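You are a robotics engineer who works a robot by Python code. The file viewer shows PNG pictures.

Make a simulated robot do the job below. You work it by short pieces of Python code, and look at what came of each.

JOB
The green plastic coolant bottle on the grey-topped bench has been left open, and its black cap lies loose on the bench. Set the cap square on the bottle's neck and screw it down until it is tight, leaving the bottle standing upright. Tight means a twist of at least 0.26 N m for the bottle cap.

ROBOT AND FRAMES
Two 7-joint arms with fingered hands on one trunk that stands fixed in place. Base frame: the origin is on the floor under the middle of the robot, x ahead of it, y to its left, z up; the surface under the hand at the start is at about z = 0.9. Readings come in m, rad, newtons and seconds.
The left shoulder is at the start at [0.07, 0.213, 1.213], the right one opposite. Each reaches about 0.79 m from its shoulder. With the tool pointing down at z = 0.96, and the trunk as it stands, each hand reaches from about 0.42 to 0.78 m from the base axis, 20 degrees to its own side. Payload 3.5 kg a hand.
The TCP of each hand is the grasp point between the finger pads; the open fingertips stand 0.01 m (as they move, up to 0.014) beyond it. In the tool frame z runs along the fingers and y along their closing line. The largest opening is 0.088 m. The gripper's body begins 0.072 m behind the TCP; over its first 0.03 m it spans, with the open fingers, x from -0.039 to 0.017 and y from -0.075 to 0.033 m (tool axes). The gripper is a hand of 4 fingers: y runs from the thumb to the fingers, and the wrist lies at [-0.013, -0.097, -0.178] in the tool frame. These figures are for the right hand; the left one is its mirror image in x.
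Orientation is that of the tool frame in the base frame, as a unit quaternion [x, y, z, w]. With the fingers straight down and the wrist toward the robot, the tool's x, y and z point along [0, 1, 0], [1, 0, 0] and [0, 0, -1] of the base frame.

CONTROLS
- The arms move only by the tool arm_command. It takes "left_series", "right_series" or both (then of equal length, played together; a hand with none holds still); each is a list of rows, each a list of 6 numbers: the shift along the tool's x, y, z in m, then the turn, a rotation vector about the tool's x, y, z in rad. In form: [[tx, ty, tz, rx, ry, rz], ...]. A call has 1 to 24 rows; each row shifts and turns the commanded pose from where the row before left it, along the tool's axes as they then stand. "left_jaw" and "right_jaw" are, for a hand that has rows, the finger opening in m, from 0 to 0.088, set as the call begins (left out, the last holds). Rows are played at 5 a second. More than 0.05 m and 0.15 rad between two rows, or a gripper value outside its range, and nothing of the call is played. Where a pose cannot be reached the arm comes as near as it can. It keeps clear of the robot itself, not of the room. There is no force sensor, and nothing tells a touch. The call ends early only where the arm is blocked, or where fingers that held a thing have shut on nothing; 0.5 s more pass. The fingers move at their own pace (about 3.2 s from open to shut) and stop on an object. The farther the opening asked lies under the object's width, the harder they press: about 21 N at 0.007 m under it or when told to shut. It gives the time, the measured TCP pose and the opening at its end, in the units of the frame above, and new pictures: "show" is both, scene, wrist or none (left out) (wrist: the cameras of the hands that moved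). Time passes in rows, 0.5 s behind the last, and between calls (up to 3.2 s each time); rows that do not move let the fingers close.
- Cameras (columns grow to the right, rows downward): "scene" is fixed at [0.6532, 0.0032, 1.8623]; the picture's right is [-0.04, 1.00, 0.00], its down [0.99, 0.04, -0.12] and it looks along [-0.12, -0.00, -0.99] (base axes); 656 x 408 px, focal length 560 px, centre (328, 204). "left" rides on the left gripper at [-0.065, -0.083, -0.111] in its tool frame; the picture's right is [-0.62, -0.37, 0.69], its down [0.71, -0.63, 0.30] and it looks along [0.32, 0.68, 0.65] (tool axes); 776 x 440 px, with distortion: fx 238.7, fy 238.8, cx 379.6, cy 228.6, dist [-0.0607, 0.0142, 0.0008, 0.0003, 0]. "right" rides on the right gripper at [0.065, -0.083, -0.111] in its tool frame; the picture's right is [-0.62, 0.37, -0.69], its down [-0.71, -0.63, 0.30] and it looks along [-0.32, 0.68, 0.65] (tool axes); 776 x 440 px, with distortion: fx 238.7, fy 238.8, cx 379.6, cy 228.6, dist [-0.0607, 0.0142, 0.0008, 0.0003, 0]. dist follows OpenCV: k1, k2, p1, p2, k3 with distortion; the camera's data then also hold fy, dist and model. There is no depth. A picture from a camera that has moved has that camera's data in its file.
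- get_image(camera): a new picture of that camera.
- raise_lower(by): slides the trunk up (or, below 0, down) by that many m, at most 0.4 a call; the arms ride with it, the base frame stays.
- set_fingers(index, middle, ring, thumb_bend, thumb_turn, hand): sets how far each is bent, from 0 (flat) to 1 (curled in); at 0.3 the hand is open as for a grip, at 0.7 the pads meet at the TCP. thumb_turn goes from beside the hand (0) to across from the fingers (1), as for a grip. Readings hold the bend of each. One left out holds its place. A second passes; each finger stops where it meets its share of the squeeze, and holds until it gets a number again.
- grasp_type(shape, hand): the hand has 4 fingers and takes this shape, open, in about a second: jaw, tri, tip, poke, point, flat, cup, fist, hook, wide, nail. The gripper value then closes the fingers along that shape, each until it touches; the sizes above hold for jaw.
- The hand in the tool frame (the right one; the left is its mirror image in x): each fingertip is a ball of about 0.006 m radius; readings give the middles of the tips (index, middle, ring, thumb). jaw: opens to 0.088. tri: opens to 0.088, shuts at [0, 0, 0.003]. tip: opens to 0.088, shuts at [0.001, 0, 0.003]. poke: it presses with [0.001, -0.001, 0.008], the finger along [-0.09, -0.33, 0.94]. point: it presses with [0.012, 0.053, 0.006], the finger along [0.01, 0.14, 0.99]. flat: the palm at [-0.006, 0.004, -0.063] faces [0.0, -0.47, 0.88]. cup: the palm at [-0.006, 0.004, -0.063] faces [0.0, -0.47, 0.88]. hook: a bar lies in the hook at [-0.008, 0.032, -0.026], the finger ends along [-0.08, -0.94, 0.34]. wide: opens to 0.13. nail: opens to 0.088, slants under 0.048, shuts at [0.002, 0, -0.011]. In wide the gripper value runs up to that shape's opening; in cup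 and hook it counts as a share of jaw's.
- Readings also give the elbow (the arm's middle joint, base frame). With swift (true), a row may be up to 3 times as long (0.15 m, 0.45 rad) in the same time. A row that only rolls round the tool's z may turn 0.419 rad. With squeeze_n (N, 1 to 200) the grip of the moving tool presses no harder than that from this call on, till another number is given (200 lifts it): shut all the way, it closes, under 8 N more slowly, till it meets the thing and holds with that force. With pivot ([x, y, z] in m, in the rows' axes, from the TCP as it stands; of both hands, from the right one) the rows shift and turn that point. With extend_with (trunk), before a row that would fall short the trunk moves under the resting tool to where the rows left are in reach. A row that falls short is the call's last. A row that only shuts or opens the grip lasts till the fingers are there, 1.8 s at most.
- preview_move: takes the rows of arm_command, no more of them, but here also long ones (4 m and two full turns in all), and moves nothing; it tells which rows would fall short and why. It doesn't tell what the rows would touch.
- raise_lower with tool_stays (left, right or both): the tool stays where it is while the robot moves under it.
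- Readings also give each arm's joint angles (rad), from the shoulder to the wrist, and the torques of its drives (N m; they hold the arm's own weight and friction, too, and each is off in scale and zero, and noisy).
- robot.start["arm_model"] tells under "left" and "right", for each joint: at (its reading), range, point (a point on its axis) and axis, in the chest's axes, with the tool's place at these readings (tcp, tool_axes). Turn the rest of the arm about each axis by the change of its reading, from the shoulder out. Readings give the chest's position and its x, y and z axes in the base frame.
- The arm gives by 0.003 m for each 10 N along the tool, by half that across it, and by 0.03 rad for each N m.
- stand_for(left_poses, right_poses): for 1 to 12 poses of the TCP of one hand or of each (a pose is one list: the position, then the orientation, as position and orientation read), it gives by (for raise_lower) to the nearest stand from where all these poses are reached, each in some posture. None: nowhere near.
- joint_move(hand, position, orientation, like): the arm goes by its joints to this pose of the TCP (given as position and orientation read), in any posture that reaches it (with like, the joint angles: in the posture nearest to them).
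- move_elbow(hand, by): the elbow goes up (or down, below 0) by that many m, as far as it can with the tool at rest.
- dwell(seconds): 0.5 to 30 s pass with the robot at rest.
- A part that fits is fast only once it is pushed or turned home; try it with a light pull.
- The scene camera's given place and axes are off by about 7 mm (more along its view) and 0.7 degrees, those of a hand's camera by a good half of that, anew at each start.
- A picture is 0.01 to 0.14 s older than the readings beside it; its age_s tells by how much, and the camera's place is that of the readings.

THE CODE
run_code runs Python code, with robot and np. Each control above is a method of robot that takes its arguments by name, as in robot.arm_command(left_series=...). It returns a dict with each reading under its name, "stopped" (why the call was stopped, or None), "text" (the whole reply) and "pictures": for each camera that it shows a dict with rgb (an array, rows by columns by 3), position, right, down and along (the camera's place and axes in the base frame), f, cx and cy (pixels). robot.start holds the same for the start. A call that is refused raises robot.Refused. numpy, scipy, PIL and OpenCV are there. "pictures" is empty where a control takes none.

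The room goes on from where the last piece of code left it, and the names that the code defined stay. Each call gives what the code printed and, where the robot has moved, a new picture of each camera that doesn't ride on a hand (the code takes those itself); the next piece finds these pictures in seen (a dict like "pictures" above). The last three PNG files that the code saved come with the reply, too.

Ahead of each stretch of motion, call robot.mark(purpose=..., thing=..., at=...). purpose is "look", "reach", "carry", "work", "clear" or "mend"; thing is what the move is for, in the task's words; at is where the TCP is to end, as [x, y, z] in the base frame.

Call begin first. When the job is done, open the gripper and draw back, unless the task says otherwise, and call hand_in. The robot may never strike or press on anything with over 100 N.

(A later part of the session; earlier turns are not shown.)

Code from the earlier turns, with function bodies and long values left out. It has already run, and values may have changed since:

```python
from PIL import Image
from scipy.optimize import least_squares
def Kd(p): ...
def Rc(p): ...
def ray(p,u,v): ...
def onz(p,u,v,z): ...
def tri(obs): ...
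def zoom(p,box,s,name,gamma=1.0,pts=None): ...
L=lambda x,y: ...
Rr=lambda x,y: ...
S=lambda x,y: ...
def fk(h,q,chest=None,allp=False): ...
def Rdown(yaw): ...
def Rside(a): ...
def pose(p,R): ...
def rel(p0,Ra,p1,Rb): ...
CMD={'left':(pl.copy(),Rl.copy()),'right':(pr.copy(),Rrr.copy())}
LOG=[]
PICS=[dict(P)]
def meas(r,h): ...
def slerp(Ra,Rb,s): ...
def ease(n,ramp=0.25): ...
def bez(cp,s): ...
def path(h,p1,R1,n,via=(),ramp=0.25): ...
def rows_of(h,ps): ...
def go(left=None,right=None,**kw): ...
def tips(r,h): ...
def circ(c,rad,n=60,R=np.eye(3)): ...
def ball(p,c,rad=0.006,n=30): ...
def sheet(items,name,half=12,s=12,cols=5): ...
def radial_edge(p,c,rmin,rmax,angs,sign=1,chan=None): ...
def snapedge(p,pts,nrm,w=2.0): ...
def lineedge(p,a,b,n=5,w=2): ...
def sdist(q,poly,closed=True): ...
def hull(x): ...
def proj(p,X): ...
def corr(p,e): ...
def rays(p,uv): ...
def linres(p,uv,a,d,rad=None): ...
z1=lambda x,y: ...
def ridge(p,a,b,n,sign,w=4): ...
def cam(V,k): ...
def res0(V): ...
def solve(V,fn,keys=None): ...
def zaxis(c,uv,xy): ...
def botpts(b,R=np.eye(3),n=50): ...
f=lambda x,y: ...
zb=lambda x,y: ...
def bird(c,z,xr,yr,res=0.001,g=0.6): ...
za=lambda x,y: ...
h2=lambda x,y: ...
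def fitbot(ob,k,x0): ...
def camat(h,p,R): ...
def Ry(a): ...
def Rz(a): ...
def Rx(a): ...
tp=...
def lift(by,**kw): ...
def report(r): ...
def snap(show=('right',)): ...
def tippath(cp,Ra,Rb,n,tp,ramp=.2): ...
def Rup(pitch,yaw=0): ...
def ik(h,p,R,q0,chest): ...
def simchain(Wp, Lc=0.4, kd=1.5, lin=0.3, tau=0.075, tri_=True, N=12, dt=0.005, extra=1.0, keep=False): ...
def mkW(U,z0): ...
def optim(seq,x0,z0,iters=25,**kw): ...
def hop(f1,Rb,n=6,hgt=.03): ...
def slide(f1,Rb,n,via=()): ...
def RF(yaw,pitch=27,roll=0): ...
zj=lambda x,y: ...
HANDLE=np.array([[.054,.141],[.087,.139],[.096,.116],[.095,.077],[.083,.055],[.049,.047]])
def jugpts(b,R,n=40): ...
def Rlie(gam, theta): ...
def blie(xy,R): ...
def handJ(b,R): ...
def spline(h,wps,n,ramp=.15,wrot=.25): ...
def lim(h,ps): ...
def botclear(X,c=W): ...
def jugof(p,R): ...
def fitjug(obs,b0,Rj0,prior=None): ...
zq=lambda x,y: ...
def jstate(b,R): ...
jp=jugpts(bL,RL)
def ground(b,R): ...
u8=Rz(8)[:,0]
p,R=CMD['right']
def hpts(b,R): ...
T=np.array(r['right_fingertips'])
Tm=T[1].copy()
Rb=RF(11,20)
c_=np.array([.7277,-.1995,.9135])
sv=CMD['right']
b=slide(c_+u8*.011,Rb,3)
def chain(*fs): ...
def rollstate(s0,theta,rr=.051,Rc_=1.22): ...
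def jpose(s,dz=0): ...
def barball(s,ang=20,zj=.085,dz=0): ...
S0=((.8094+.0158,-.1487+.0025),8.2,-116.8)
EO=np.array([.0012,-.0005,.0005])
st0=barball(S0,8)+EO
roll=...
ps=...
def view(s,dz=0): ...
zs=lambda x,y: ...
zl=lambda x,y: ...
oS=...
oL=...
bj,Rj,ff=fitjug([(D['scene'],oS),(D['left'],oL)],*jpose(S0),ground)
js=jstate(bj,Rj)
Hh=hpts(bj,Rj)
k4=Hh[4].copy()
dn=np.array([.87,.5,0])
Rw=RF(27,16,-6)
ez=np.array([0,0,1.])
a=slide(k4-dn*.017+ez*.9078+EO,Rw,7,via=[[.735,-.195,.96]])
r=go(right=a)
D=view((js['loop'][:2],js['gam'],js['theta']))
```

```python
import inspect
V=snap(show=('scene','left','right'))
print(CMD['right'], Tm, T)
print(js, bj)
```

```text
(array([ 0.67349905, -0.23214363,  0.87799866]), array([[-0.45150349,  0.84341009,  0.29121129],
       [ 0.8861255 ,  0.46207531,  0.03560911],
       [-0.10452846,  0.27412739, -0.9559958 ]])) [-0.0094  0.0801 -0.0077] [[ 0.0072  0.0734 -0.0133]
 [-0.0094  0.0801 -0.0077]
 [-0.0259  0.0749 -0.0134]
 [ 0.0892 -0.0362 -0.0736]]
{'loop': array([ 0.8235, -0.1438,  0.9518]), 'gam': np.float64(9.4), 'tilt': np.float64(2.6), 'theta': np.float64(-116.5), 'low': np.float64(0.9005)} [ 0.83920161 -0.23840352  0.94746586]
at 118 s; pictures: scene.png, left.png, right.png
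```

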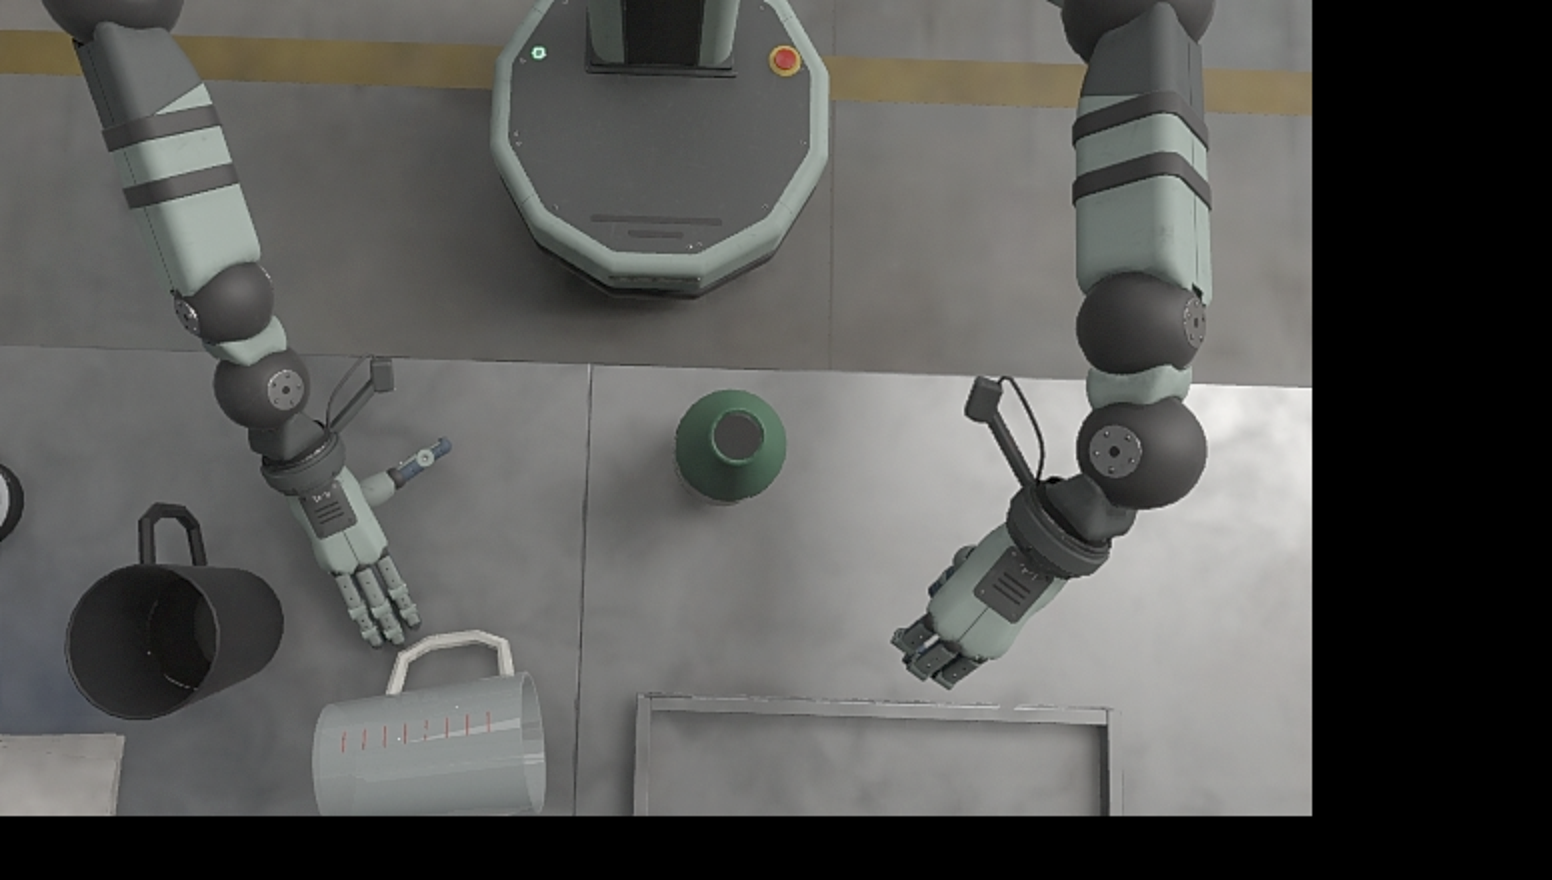

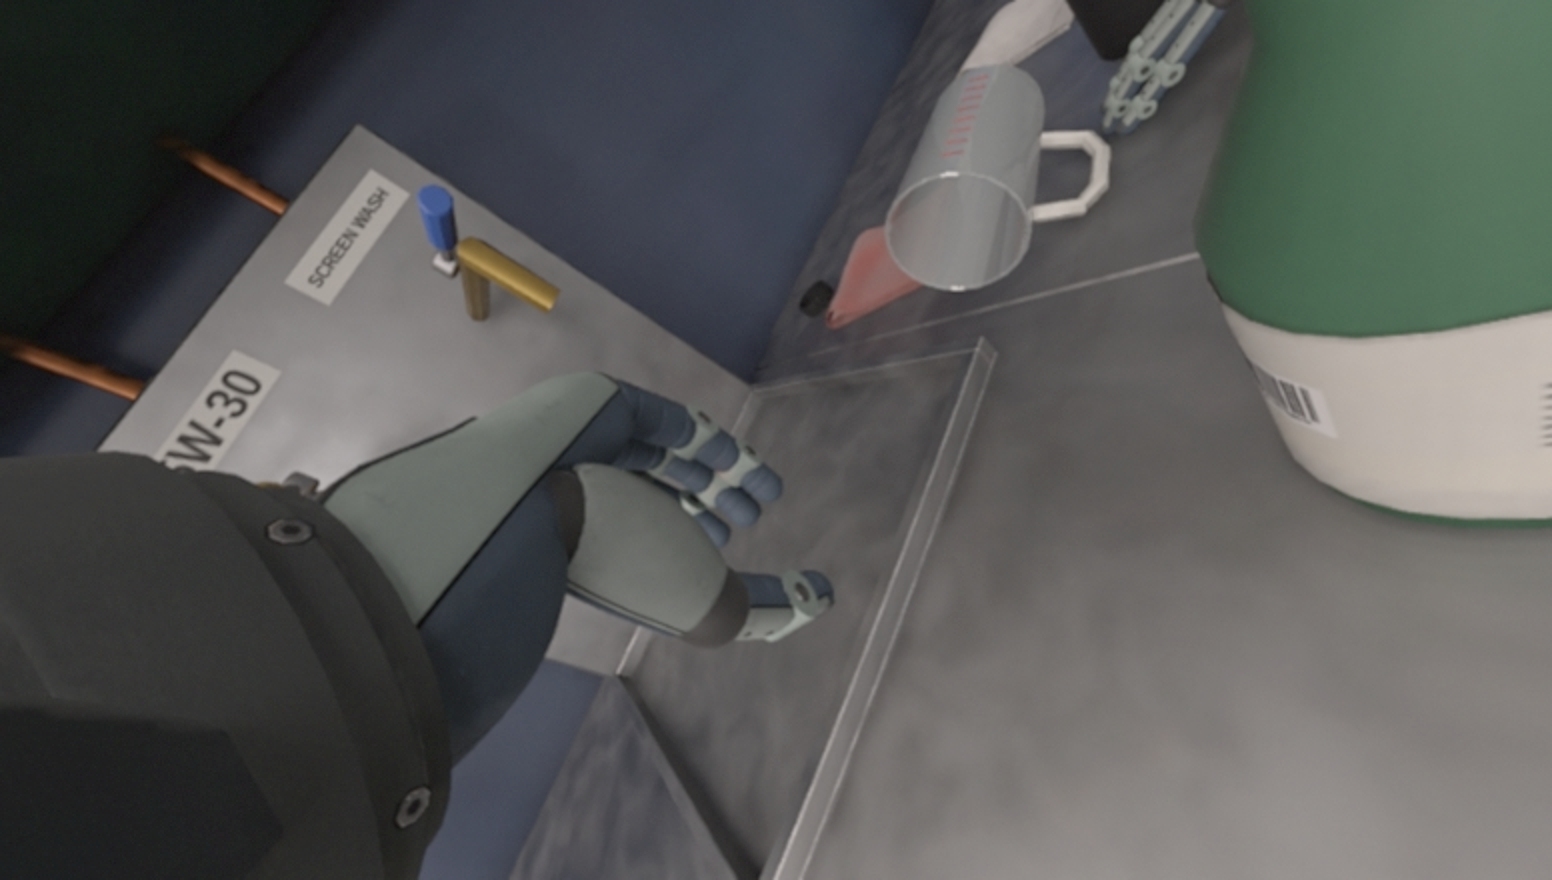

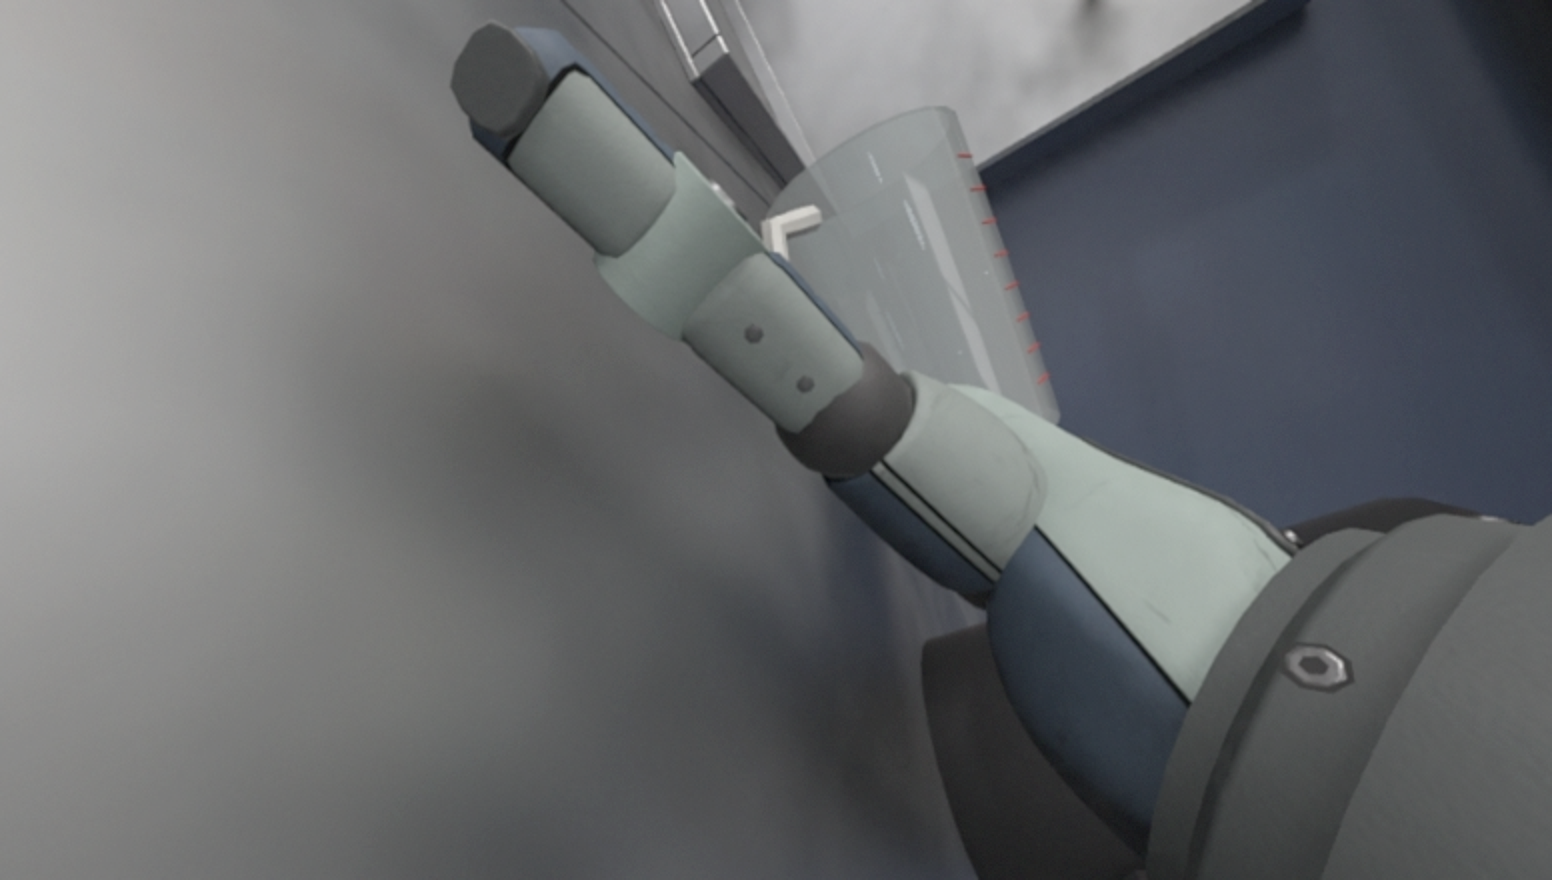

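```python
D=snap(())
p,R=CMD['right']
tp=p+T@R.T
print(tp, k4, dn, Hh, HANDLE, EO)
print(LOG[-1]['text'][:3000])
jp=np.vstack([hpts(bj,Rj),tp])
zoom(D['scene'],(150,270,290,370),10,'b.png',.8,proj(D['scene'],jp)); zoom(D['left'],(490,20,610,130),10,'a.png',.7,proj(D['left'],jp))
```

```text
Traceback (most recent call last):
  File "code67", line 1, in <module>
    D=snap(())
  File "code32", line 13, in snap
    return {c:cam(V,(len(PICS)-1,c)) for c in D}
              ~~~^^^^^^^^^^^^^^^^^^^
  File "code9", line 75, in cam
    def cam(V,k): return corr(PICS[k[0]][k[1]],V[k[1]]+V.get(k,0))
                                               ~~~~~~~^~~~~~~~~~~
TypeError: unsupported operand type(s) for +: 'dict' and 'int'
at 118 s; pictures: none, as the robot has not moved
```

```python
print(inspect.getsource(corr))
Vc=V
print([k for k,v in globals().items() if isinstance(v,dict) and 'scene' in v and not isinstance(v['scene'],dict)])
Vn={}
for c in ['scene','left','right']:
    raw=PICS[-2][c]
    def f(v):
        q=corr(raw,v); return np.concatenate([np.array(q[k])-np.array(Vc[c][k]) for k in ['position','right','down','along']])
    s=least_squares(f,np.zeros(6),xtol=1e-14,ftol=1e-14); Vn[c]=s.x; print(c,s.x,np.abs(s.fun).max())
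V=Vn
```

```text
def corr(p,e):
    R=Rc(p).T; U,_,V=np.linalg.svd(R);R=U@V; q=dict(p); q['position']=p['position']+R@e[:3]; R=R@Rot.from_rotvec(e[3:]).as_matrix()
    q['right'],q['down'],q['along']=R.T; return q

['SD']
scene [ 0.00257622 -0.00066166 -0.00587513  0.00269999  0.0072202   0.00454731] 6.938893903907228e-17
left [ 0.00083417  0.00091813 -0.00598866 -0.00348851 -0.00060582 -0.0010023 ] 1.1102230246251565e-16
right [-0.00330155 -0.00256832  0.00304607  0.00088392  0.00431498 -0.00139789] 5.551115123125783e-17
at 118 s; pictures: none, as the robot has not moved
```

```python
CAL=dict(V)
D=snap(())
p,R=CMD['right']
tp=p+T@R.T
np.set_printoptions(precision=4,suppress=True)
print(tp, k4, dn, Hh, HANDLE, EO)
print(LOG[-1]['text'][:3000])
jp=np.vstack([hpts(bj,Rj),tp])
zoom(D['scene'],(150,270,290,370),10,'b.png',.8,proj(D['scene'],jp)); zoom(D['left'],(490,20,610,130),10,'a.png',.7,proj(D['left'],jp))
```

```text
[[ 0.7283 -0.1923  0.9101]
 [ 0.7431 -0.2037  0.9083]
 [ 0.7445 -0.221   0.914 ]
 [ 0.5813 -0.1724  0.9291]] [ 0.7566 -0.1947  0.    ] [0.87 0.5  0.  ] [[ 0.7682 -0.1063  0.9298]
 [ 0.7393 -0.1125  0.915 ]
 [ 0.7351 -0.1363  0.9099]
 [ 0.7424 -0.1746  0.9086]
 [ 0.7566 -0.1947  0.9129]
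 [ 0.7881 -0.1983  0.9277]] [[0.054 0.141]
 [0.087 0.139]
 [0.096 0.116]
 [0.095 0.077]
 [0.083 0.055]
 [0.049 0.047]] [ 0.0012 -0.0005  0.0005]
time_s: 117.5
left_position: [0.7005, 0.2006, 1.0712]
left_orientation: [0.879, 0.457, 0.061, 0.119]
left_width: 0.029
left_shape: jaw
left_bend: [0.56, 0.56, 0.57, 0.57, 1.0]
left_fingertips: [[-0.0051, 0.0208, 0.0024], [0.0089, 0.0211, 0.0037], [0.0225, 0.0207, -0.0007], [0.0005, -0.0227, 0.0039]]
left_joint angles: [2.281, 0.394, 0.686, 0.838, 0.298, -0.798, -1.002]
left_joint torques: [13.93, -2.34, 4.08, -4.62, -0.86, 0.3, 0.12]
left_elbow: [0.2965, 0.3097, 1.1885]
right_position: [0.6736, -0.231, 0.8777]
right_orientation: [0.511, 0.846, 0.091, 0.12]
right_width: 0.1357
right_shape: fingers
right_bend: [0.07, 0.08, 0.08, 0.05, 0.02]
right_fingertips: [[0.0072, 0.0734, -0.0133], [-0.0092, 0.0796, -0.0082], [-0.0259, 0.0749, -0.0134], [0.0892, -0.0362, -0.0736]]
right_joint angles: [2.211, 0.602, 0.518, 1.459, 0.122, -0.082, -1.037]
right_joint torques: [13.57, -2.5, 5.24, -3.92, -0.81, 0.38, 0.08]
right_elbow: [0.2877, -0.3682, 1.1506]
right joints allow a turn about the tool's z of: [1.92, -1.222]
trunk travel left (down, up): [-0.586, 0.254]
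chest position: [0.0042, -0.0014, 1.0226]
chest axes: [[1.0, 0.0, -0.004], [0.0, 1.0, 0.0002], [0.004, -0.0002, 1.0]]
at 118 s; pictures: b.png, a.png
```

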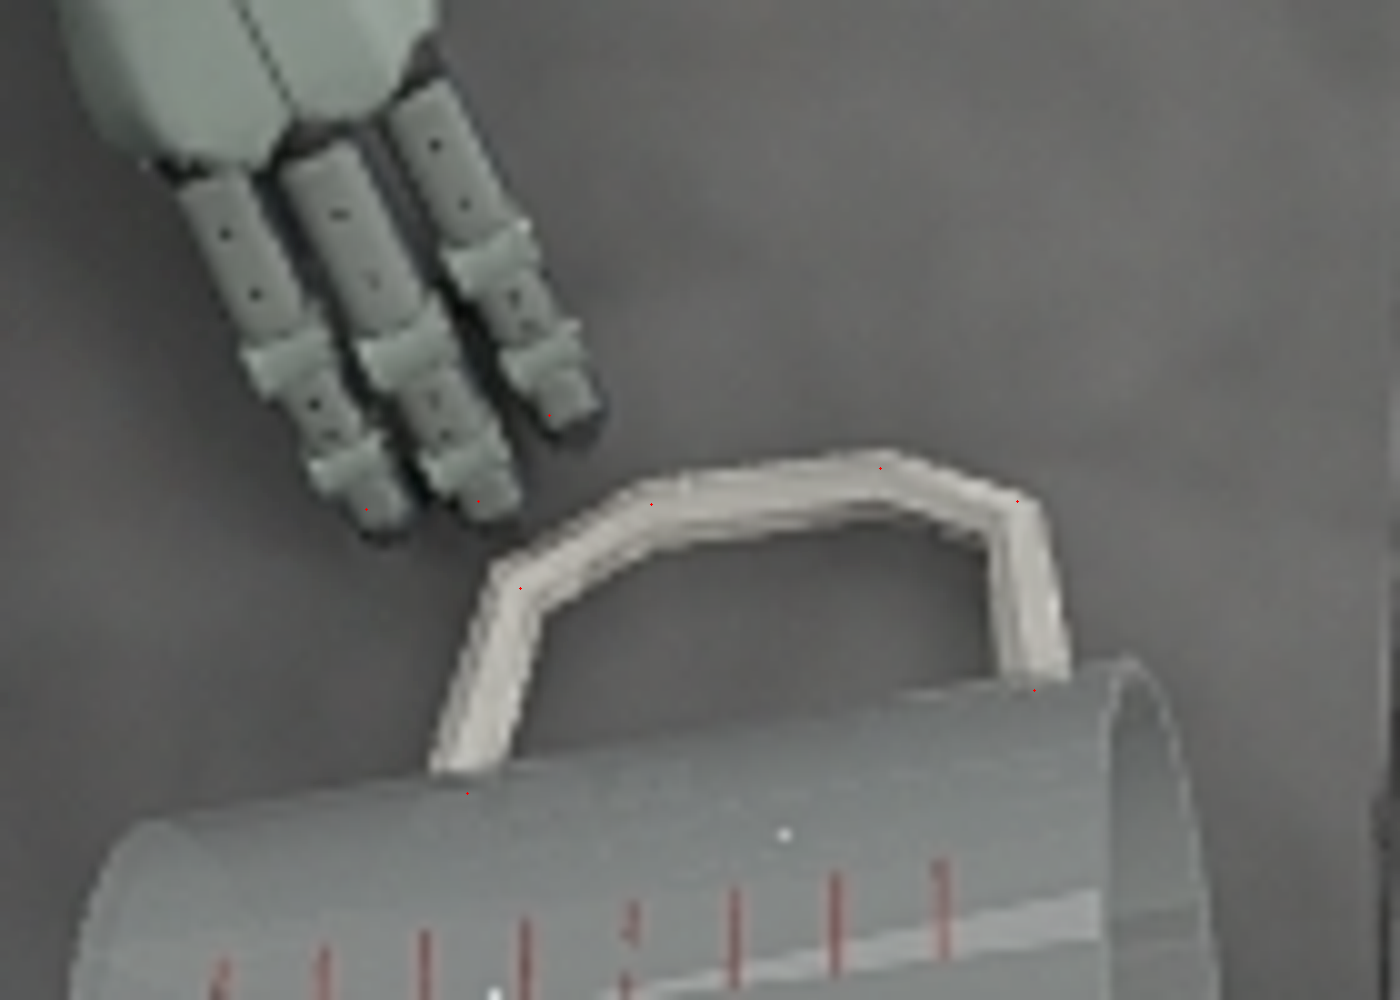

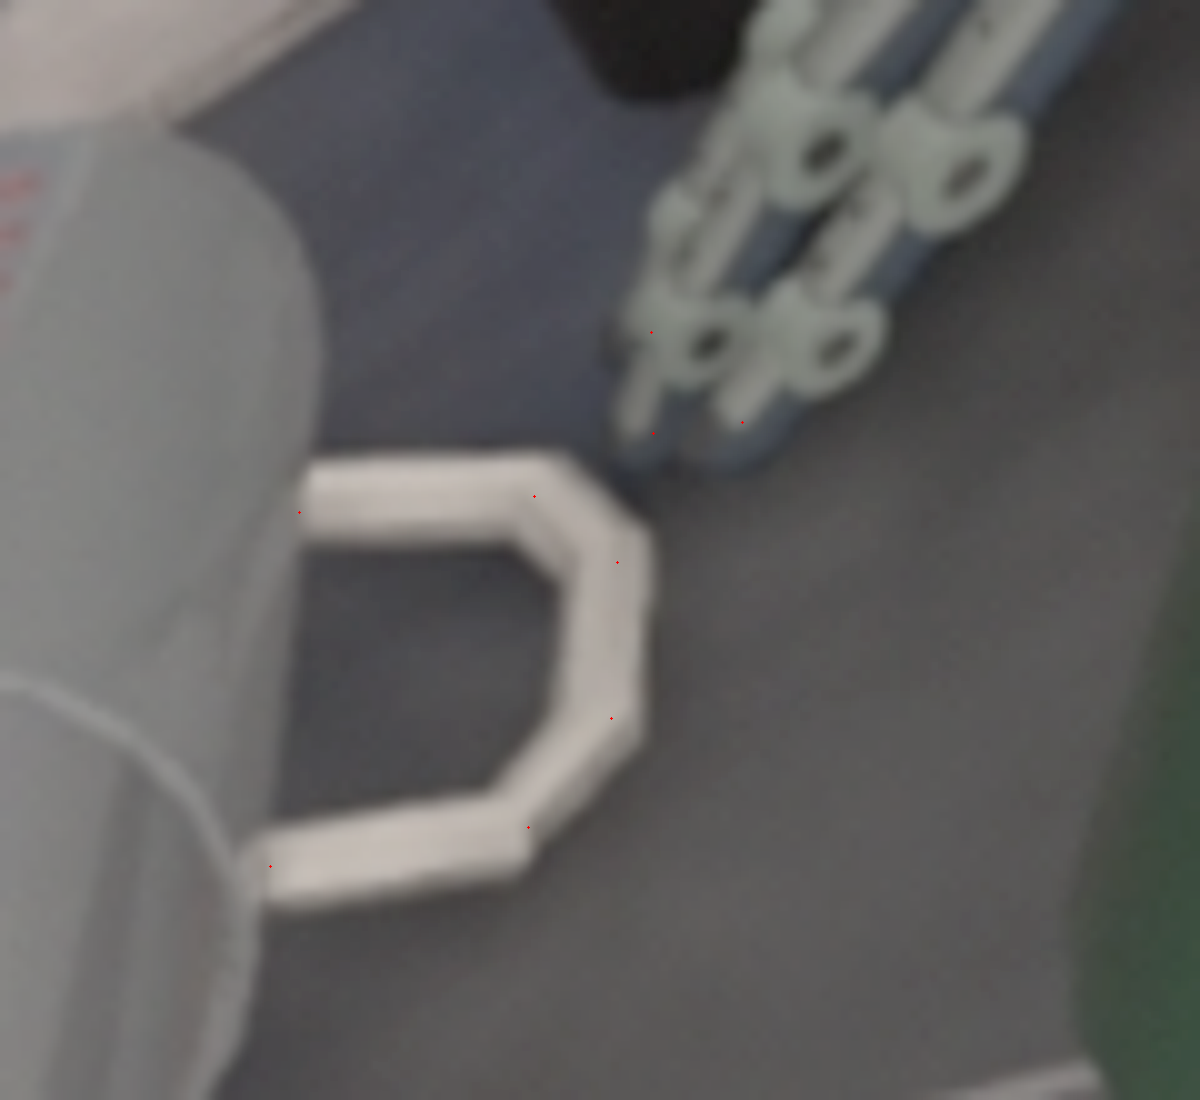

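```python
f1=k4+dn*0.003+[0,0,.9095]
robot.mark(purpose='mend',thing='clear jug (to fetch the cap)',at=(f1-Rw@Tm).tolist())
ps=slide(f1,Rw,4,via=[k4-dn*.010+[0,0,.9068],k4-dn*.003+[0,0,.9070]])
print([np.round(p+R@Tm,4) for p,R in ps])
r=go(right=ps)
print(tips(r,'right'))
D=snap(())
jp=np.vstack([hpts(bj,Rj),tips(r,'right')])
zoom(D['scene'],(150,280,290,408),8,'b.png',.8,proj(D['scene'],jp)); zoom(D['left'],(430,20,610,160),8,'a.png',.7,proj(D['left'],jp))
```

```text
[array([ 0.746 , -0.2015,  0.9076]), array([ 0.751 , -0.1981,  0.9074]), array([ 0.7562, -0.195 ,  0.9083]), array([ 0.7593, -0.1932,  0.9095])]
t 118.8 stopped None chest [0.0043, -0.0013, 1.0226]
right [ 0.69   -0.2198  0.8794] err mm [0.3 1.8 0.2] rot [-0.0044 -0.0024 -0.0026] w 0.1357 bend [0.07, 0.08, 0.08, 0.05, 0.02]
   tips [[0.0072, 0.0734, -0.0133], [-0.0092, 0.0796, -0.0082], [-0.0259, 0.0749, -0.0134], [0.0892, -0.0362, -0.0736]]
   q [2.169, 0.546, 0.539, 1.374, 0.124, -0.113, -1.012] tau [15.01, -1.83, 5.08, -3.86, -0.83, 0.52, 0.1]
[[ 0.7448 -0.18    0.9114]
 [ 0.7589 -0.1915  0.9101]
 [ 0.7609 -0.2086  0.9156]
 [ 0.5978 -0.1596  0.93  ]]
at 119 s; pictures: scene, b.png, a.png
```

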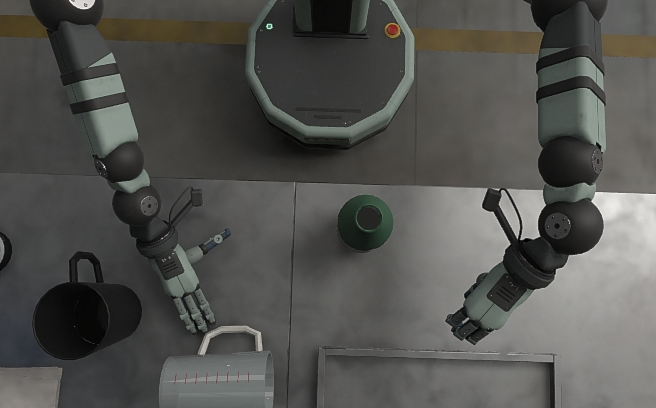

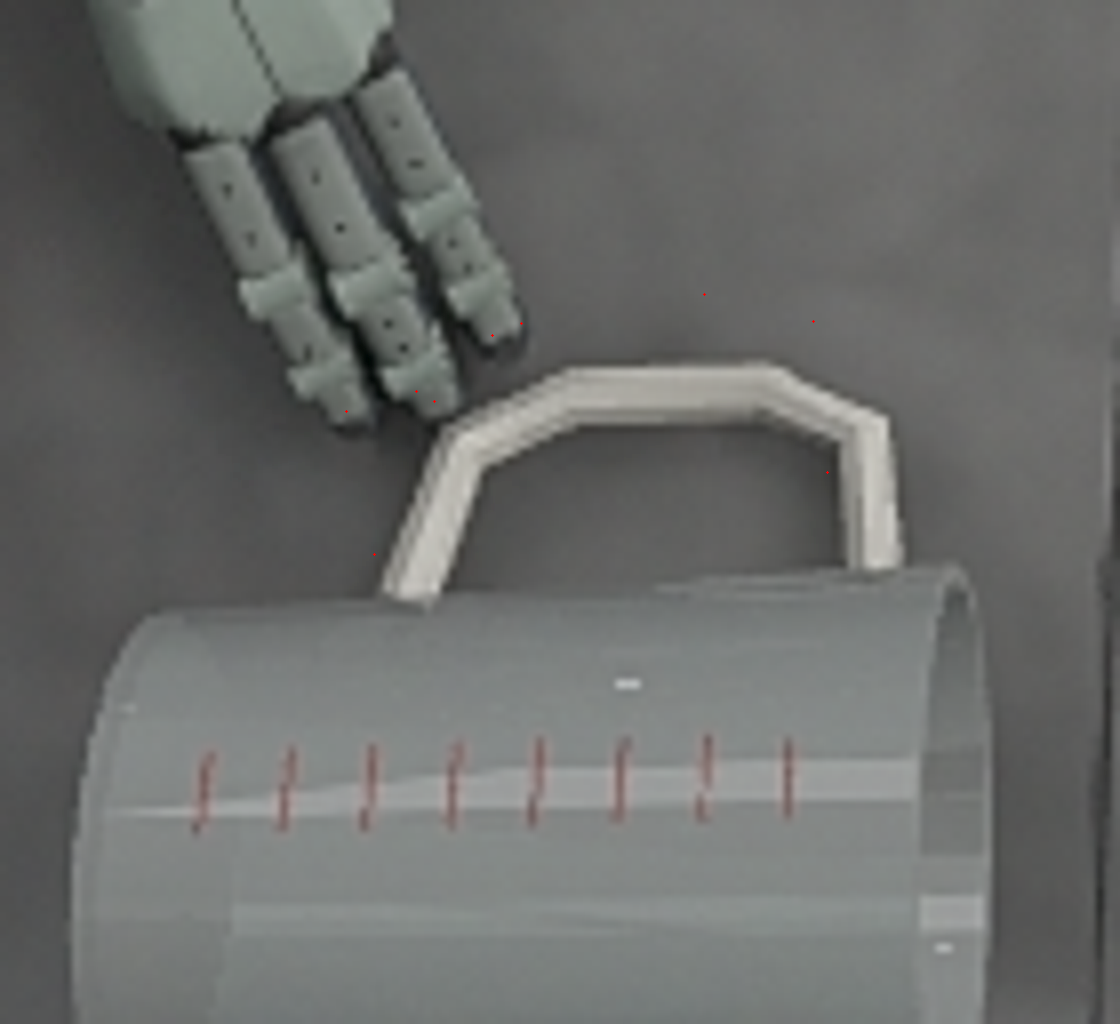

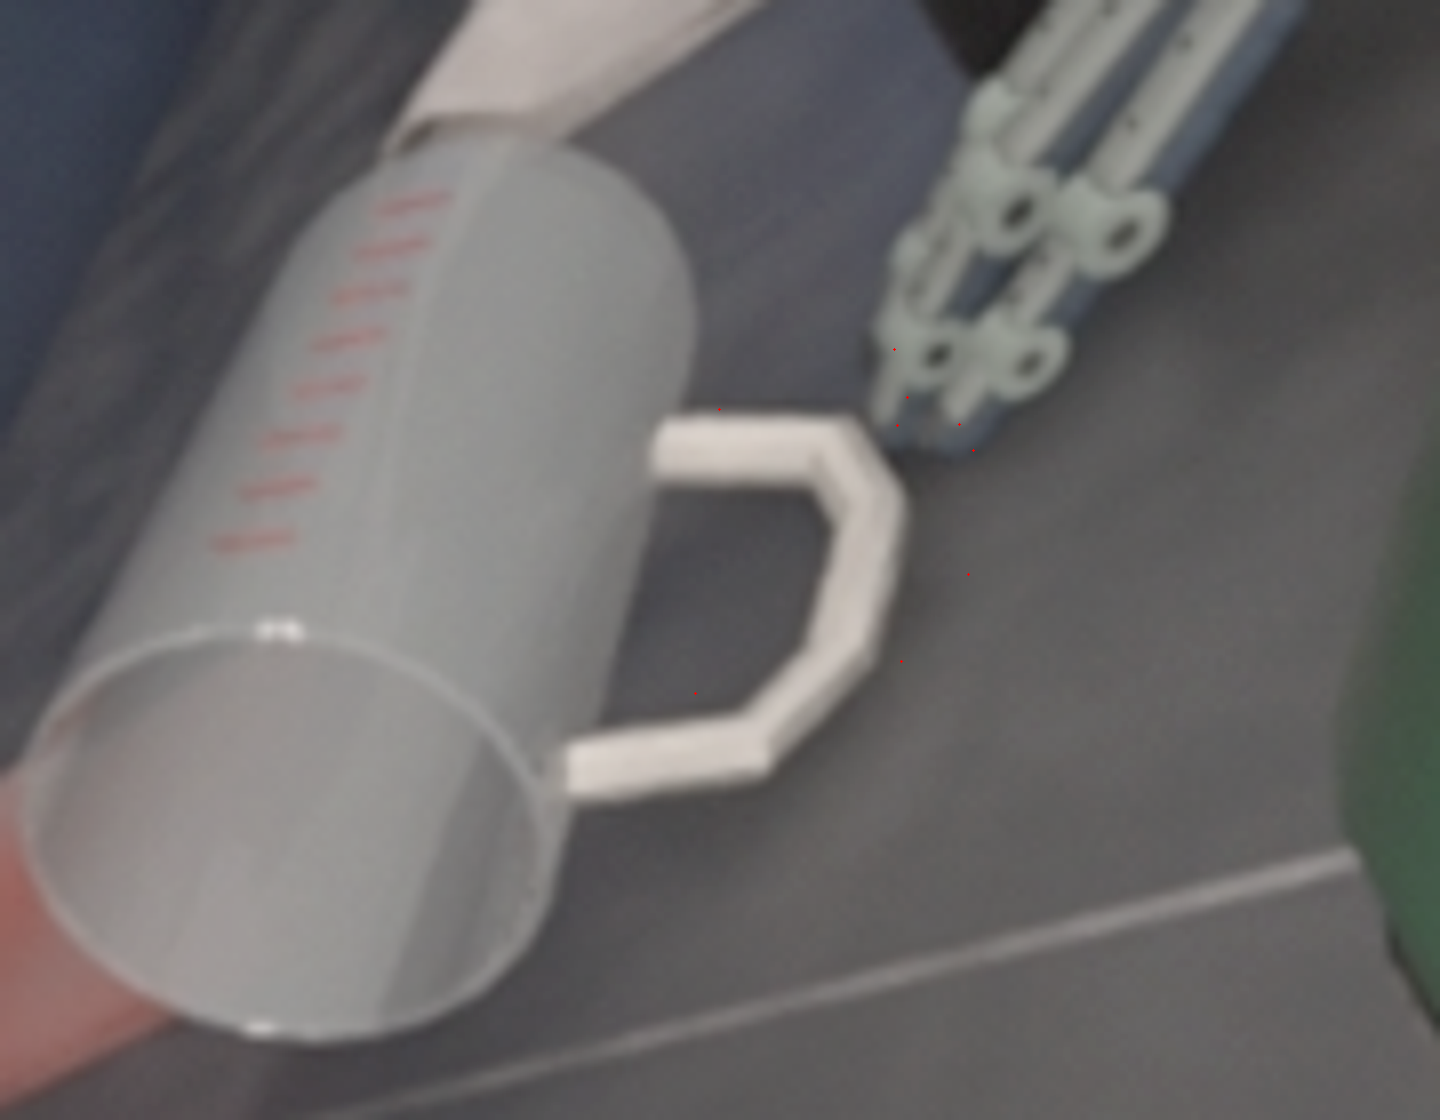

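```python
import linecache
D=snap(())
zs=lambda x,y:(150+x/8,280+y/8); zl=lambda x,y:(430+x/8,20+y/8)
oS=dict(top=[zs(*q) for q in [(955,568),(928,660),(918,850),(925,1000),(988,900),(985,700)]],bot=[zs(*q) for q in [(150,615),(105,690),(76,850),(75,980)]],h={1:zs(868,425),2:zs(762,392),3:zs(572,395),4:zs(462,447)})
oL=dict(top=[zl(*q) for q in [(22,800),(90,670),(280,628),(450,685),(550,850),(490,980),(310,1038),(110,970)]],h={1:zl(755,738),2:zl(843,645),3:zl(874,510),4:zl(835,450)})
R_=Rlie(2,-117)
bj,Rj,ff=fitjug([(D['scene'],oS),(D['left'],oL)],blie([.83,-.145],R_),R_,ground);js=jstate(bj,Rj);print(js,np.round(ff,1))
Hh=hpts(bj,Rj);print(np.round(Hh,4))
seenb={}
for l in LOG:
    for h in ['left','right']:
        if h+'_bend' in l:
            for i in range(3):
                t=np.array(l[h+'_fingertips'][i])*[(-1 if h=='left' else 1),1,1]
                seenb[(i,l[h+'_bend'][i],l[h+'_shape'])]=t
for k in sorted(seenb): print(k,seenb[k])
for i in range(len(PICS)-16,len(PICS)): print(i,np.round(PICS[i]['right']['position'],3),np.round(PICS[i]['left']['position'],3))
```

```text
{'loop': array([ 0.8407, -0.1387,  0.9516]), 'gam': np.float64(3.5), 'tilt': np.float64(2.4), 'theta': np.float64(-113.2), 'low': np.float64(0.9007)} [-0.2 -0.4 -0.7 -1.1  0.  -0.   0.8  0.3 -0.1 -0.1  0.1 -0.5  0.  -0.9
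  0.3 -0.5  0.3 -0.1  0.1  1.1  0.3  0.5  0.1 -0.4 -0.4 -0.1  0.7  0.2
  0.2  0.2  0.2  0.1 -0.4 -0.   0.3  0.4]
[[ 0.7885 -0.0959  0.9323]
 [ 0.7583 -0.0992  0.9192]
 [ 0.7514 -0.1225  0.9146]
 [ 0.7547 -0.1614  0.9134]
 [ 0.767  -0.1828  0.9172]
 [ 0.7987 -0.1895  0.9302]]
(0, 0.06, 'fingers') [ 0.0072  0.0734 -0.0133]
(0, 0.07, 'fingers') [ 0.0072  0.0734 -0.0133]
(0, 0.13, 'wide') [ 0.0052  0.0709 -0.0123]
(0, 0.15, 'wide') [ 0.0051  0.0677 -0.0104]
(0, 0.19, 'fingers') [ 0.007   0.0613 -0.0021]
(0, 0.2, 'fingers') [ 0.007   0.0613 -0.0021]
(0, 0.24, 'fingers') [0.0058 0.0555 0.0001]
(0, 0.25, 'fingers') [ 0.006   0.0551 -0.0004]
(0, 0.26, 'fingers') [ 0.0056  0.0544 -0.0012]
(0, 0.33, 'wide') [0.0052 0.0462 0.0024]
(0, 0.35, 'wide') [0.0053 0.0439 0.0033]
(0, 0.36, 'tri') [0.0068 0.0387 0.0048]
(0, 0.37, 'tri') [0.0068 0.0387 0.0048]
(0, 0.51, 'tri') [0.0069 0.0271 0.0032]
(0, 0.54, 'jaw') [0.0046 0.0242 0.0033]
(0, 0.56, 'jaw') [0.0051 0.0208 0.0024]
(0, 0.57, 'jaw') [0.0041 0.0205 0.0037]
(0, 0.57, 'tri') [0.0076 0.02   0.0039]
(0, 0.7, 'jaw') [0.006  0.0041 0.0033]
(0, 0.71, 'jaw') [0.0016 0.0038 0.0032]
(1, 0.08, 'fingers') [-0.0092  0.0796 -0.0082]
(1, 0.15, 'wide') [-0.0094  0.0705 -0.0113]
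(1, 0.17, 'wide') [-0.0099  0.0676 -0.0089]
(1, 0.22, 'fingers') [-0.0086  0.0611  0.0009]
(1, 0.23, 'fingers') [-0.01    0.0607  0.0011]
(1, 0.24, 'fingers') [-0.0097  0.0586  0.002 ]
(1, 0.25, 'fingers') [-0.0101  0.0579  0.0019]
(1, 0.28, 'fingers') [-0.0108  0.0531  0.0013]
(1, 0.37, 'wide') [-0.0096  0.0426  0.0037]
(1, 0.38, 'tri') [-0.0072  0.0407  0.0034]
(1, 0.51, 'tri') [-0.0084  0.0266  0.0026]
(1, 0.54, 'jaw') [-0.0092  0.0246  0.003 ]
(1, 0.56, 'jaw') [-0.0089  0.0211  0.0037]
(1, 0.57, 'jaw') [-0.0096  0.0203  0.0032]
(1, 0.57, 'tri') [-0.0089  0.0206  0.0027]
(1, 0.58, 'tri') [-0.0089  0.0206  0.0027]
(1, 0.71, 'jaw') [-0.0104  0.0021  0.0021]
(2, 0.08, 'fingers') [-0.0259  0.0749 -0.0134]
(2, 0.12, 'wide') [-0.0227  0.0707 -0.014 ]
(2, 0.15, 'wide') [-0.0237  0.0676 -0.0123]
(2, 0.2, 'fingers') [-0.024   0.062  -0.0047]
(2, 0.25, 'fingers') [-0.0229  0.057  -0.0023]
(2, 0.37, 'wide') [-0.0244  0.0417  0.0009]
(2, 0.38, 'wide') [-0.0226  0.0428  0.0013]
(2, 0.53, 'jaw') [-0.0235  0.0248 -0.0003]
(2, 0.57, 'jaw') [-0.0225  0.0207 -0.0007]
(2, 0.71, 'jaw') [-0.0227  0.0029 -0.0009]
(2, 0.72, 'jaw') [-0.0229  0.0021 -0.0009]
(2, 0.95, 'tri') [-0.0211 -0.0054 -0.0472]
(2, 1.0, 'tri') [-0.0207 -0.005  -0.0538]
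23 [ 0.479 -0.417  1.275] [0.556 0.474 1.146]
24 [ 0.48  -0.418  1.275] [ 0.572 -0.018  1.23 ]
25 [ 0.48  -0.418  1.275] [ 0.404 -0.089  1.051]
26 [ 0.478 -0.42   1.274] [ 0.406 -0.072  1.023]
27 [ 0.479 -0.42   1.275] [0.571 0.21  1.346]
28 [ 0.398 -0.159  0.978] [0.572 0.212 1.347]
29 [ 0.586 -0.137  0.978] [0.572 0.213 1.347]
30 [ 0.5   -0.121  0.982] [0.572 0.212 1.158]
31 [ 0.539 -0.159  0.953] [0.572 0.212 1.158]
32 [ 0.563 -0.119  1.011] [0.573 0.212 1.157]
33 [ 0.541 -0.213  0.953] [0.573 0.211 1.157]
34 [ 0.541 -0.213  0.953] [0.573 0.211 1.157]
35 [ 0.541 -0.213  0.953] [0.573 0.211 1.157]
36 [ 0.541 -0.213  0.953] [0.573 0.211 1.157]
37 [ 0.558 -0.202  0.954] [0.573 0.211 1.157]
38 [ 0.558 -0.202  0.954] [0.573 0.211 1.157]
at 119 s; pictures: none, as the robot has not moved
```

```python
ims=[zoom(cam(V,(i,'left')),b_,5,None,.7) for i,b_ in [(29,(430,30,630,180)),(30,(430,10,630,160)),(31,(430,10,630,160)),(32,(430,10,630,160))]]
Image.fromarray(np.vstack([np.hstack(ims[:2]),np.hstack(ims[2:])])).save('a.png')
ims=[zoom(cam(V,(i,'right')),(200,0,600,300),2,None,.7) for i in (28,29,31,38)]
Image.fromarray(np.vstack([np.hstack(ims[:2]),np.hstack(ims[2:])])).save('b.png')
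zoom(cam(V,(29,'left')),(400,0,776,250),4,'c.png',.7)
```

```text
at 119 s; pictures: a.png, b.png, c.png
```

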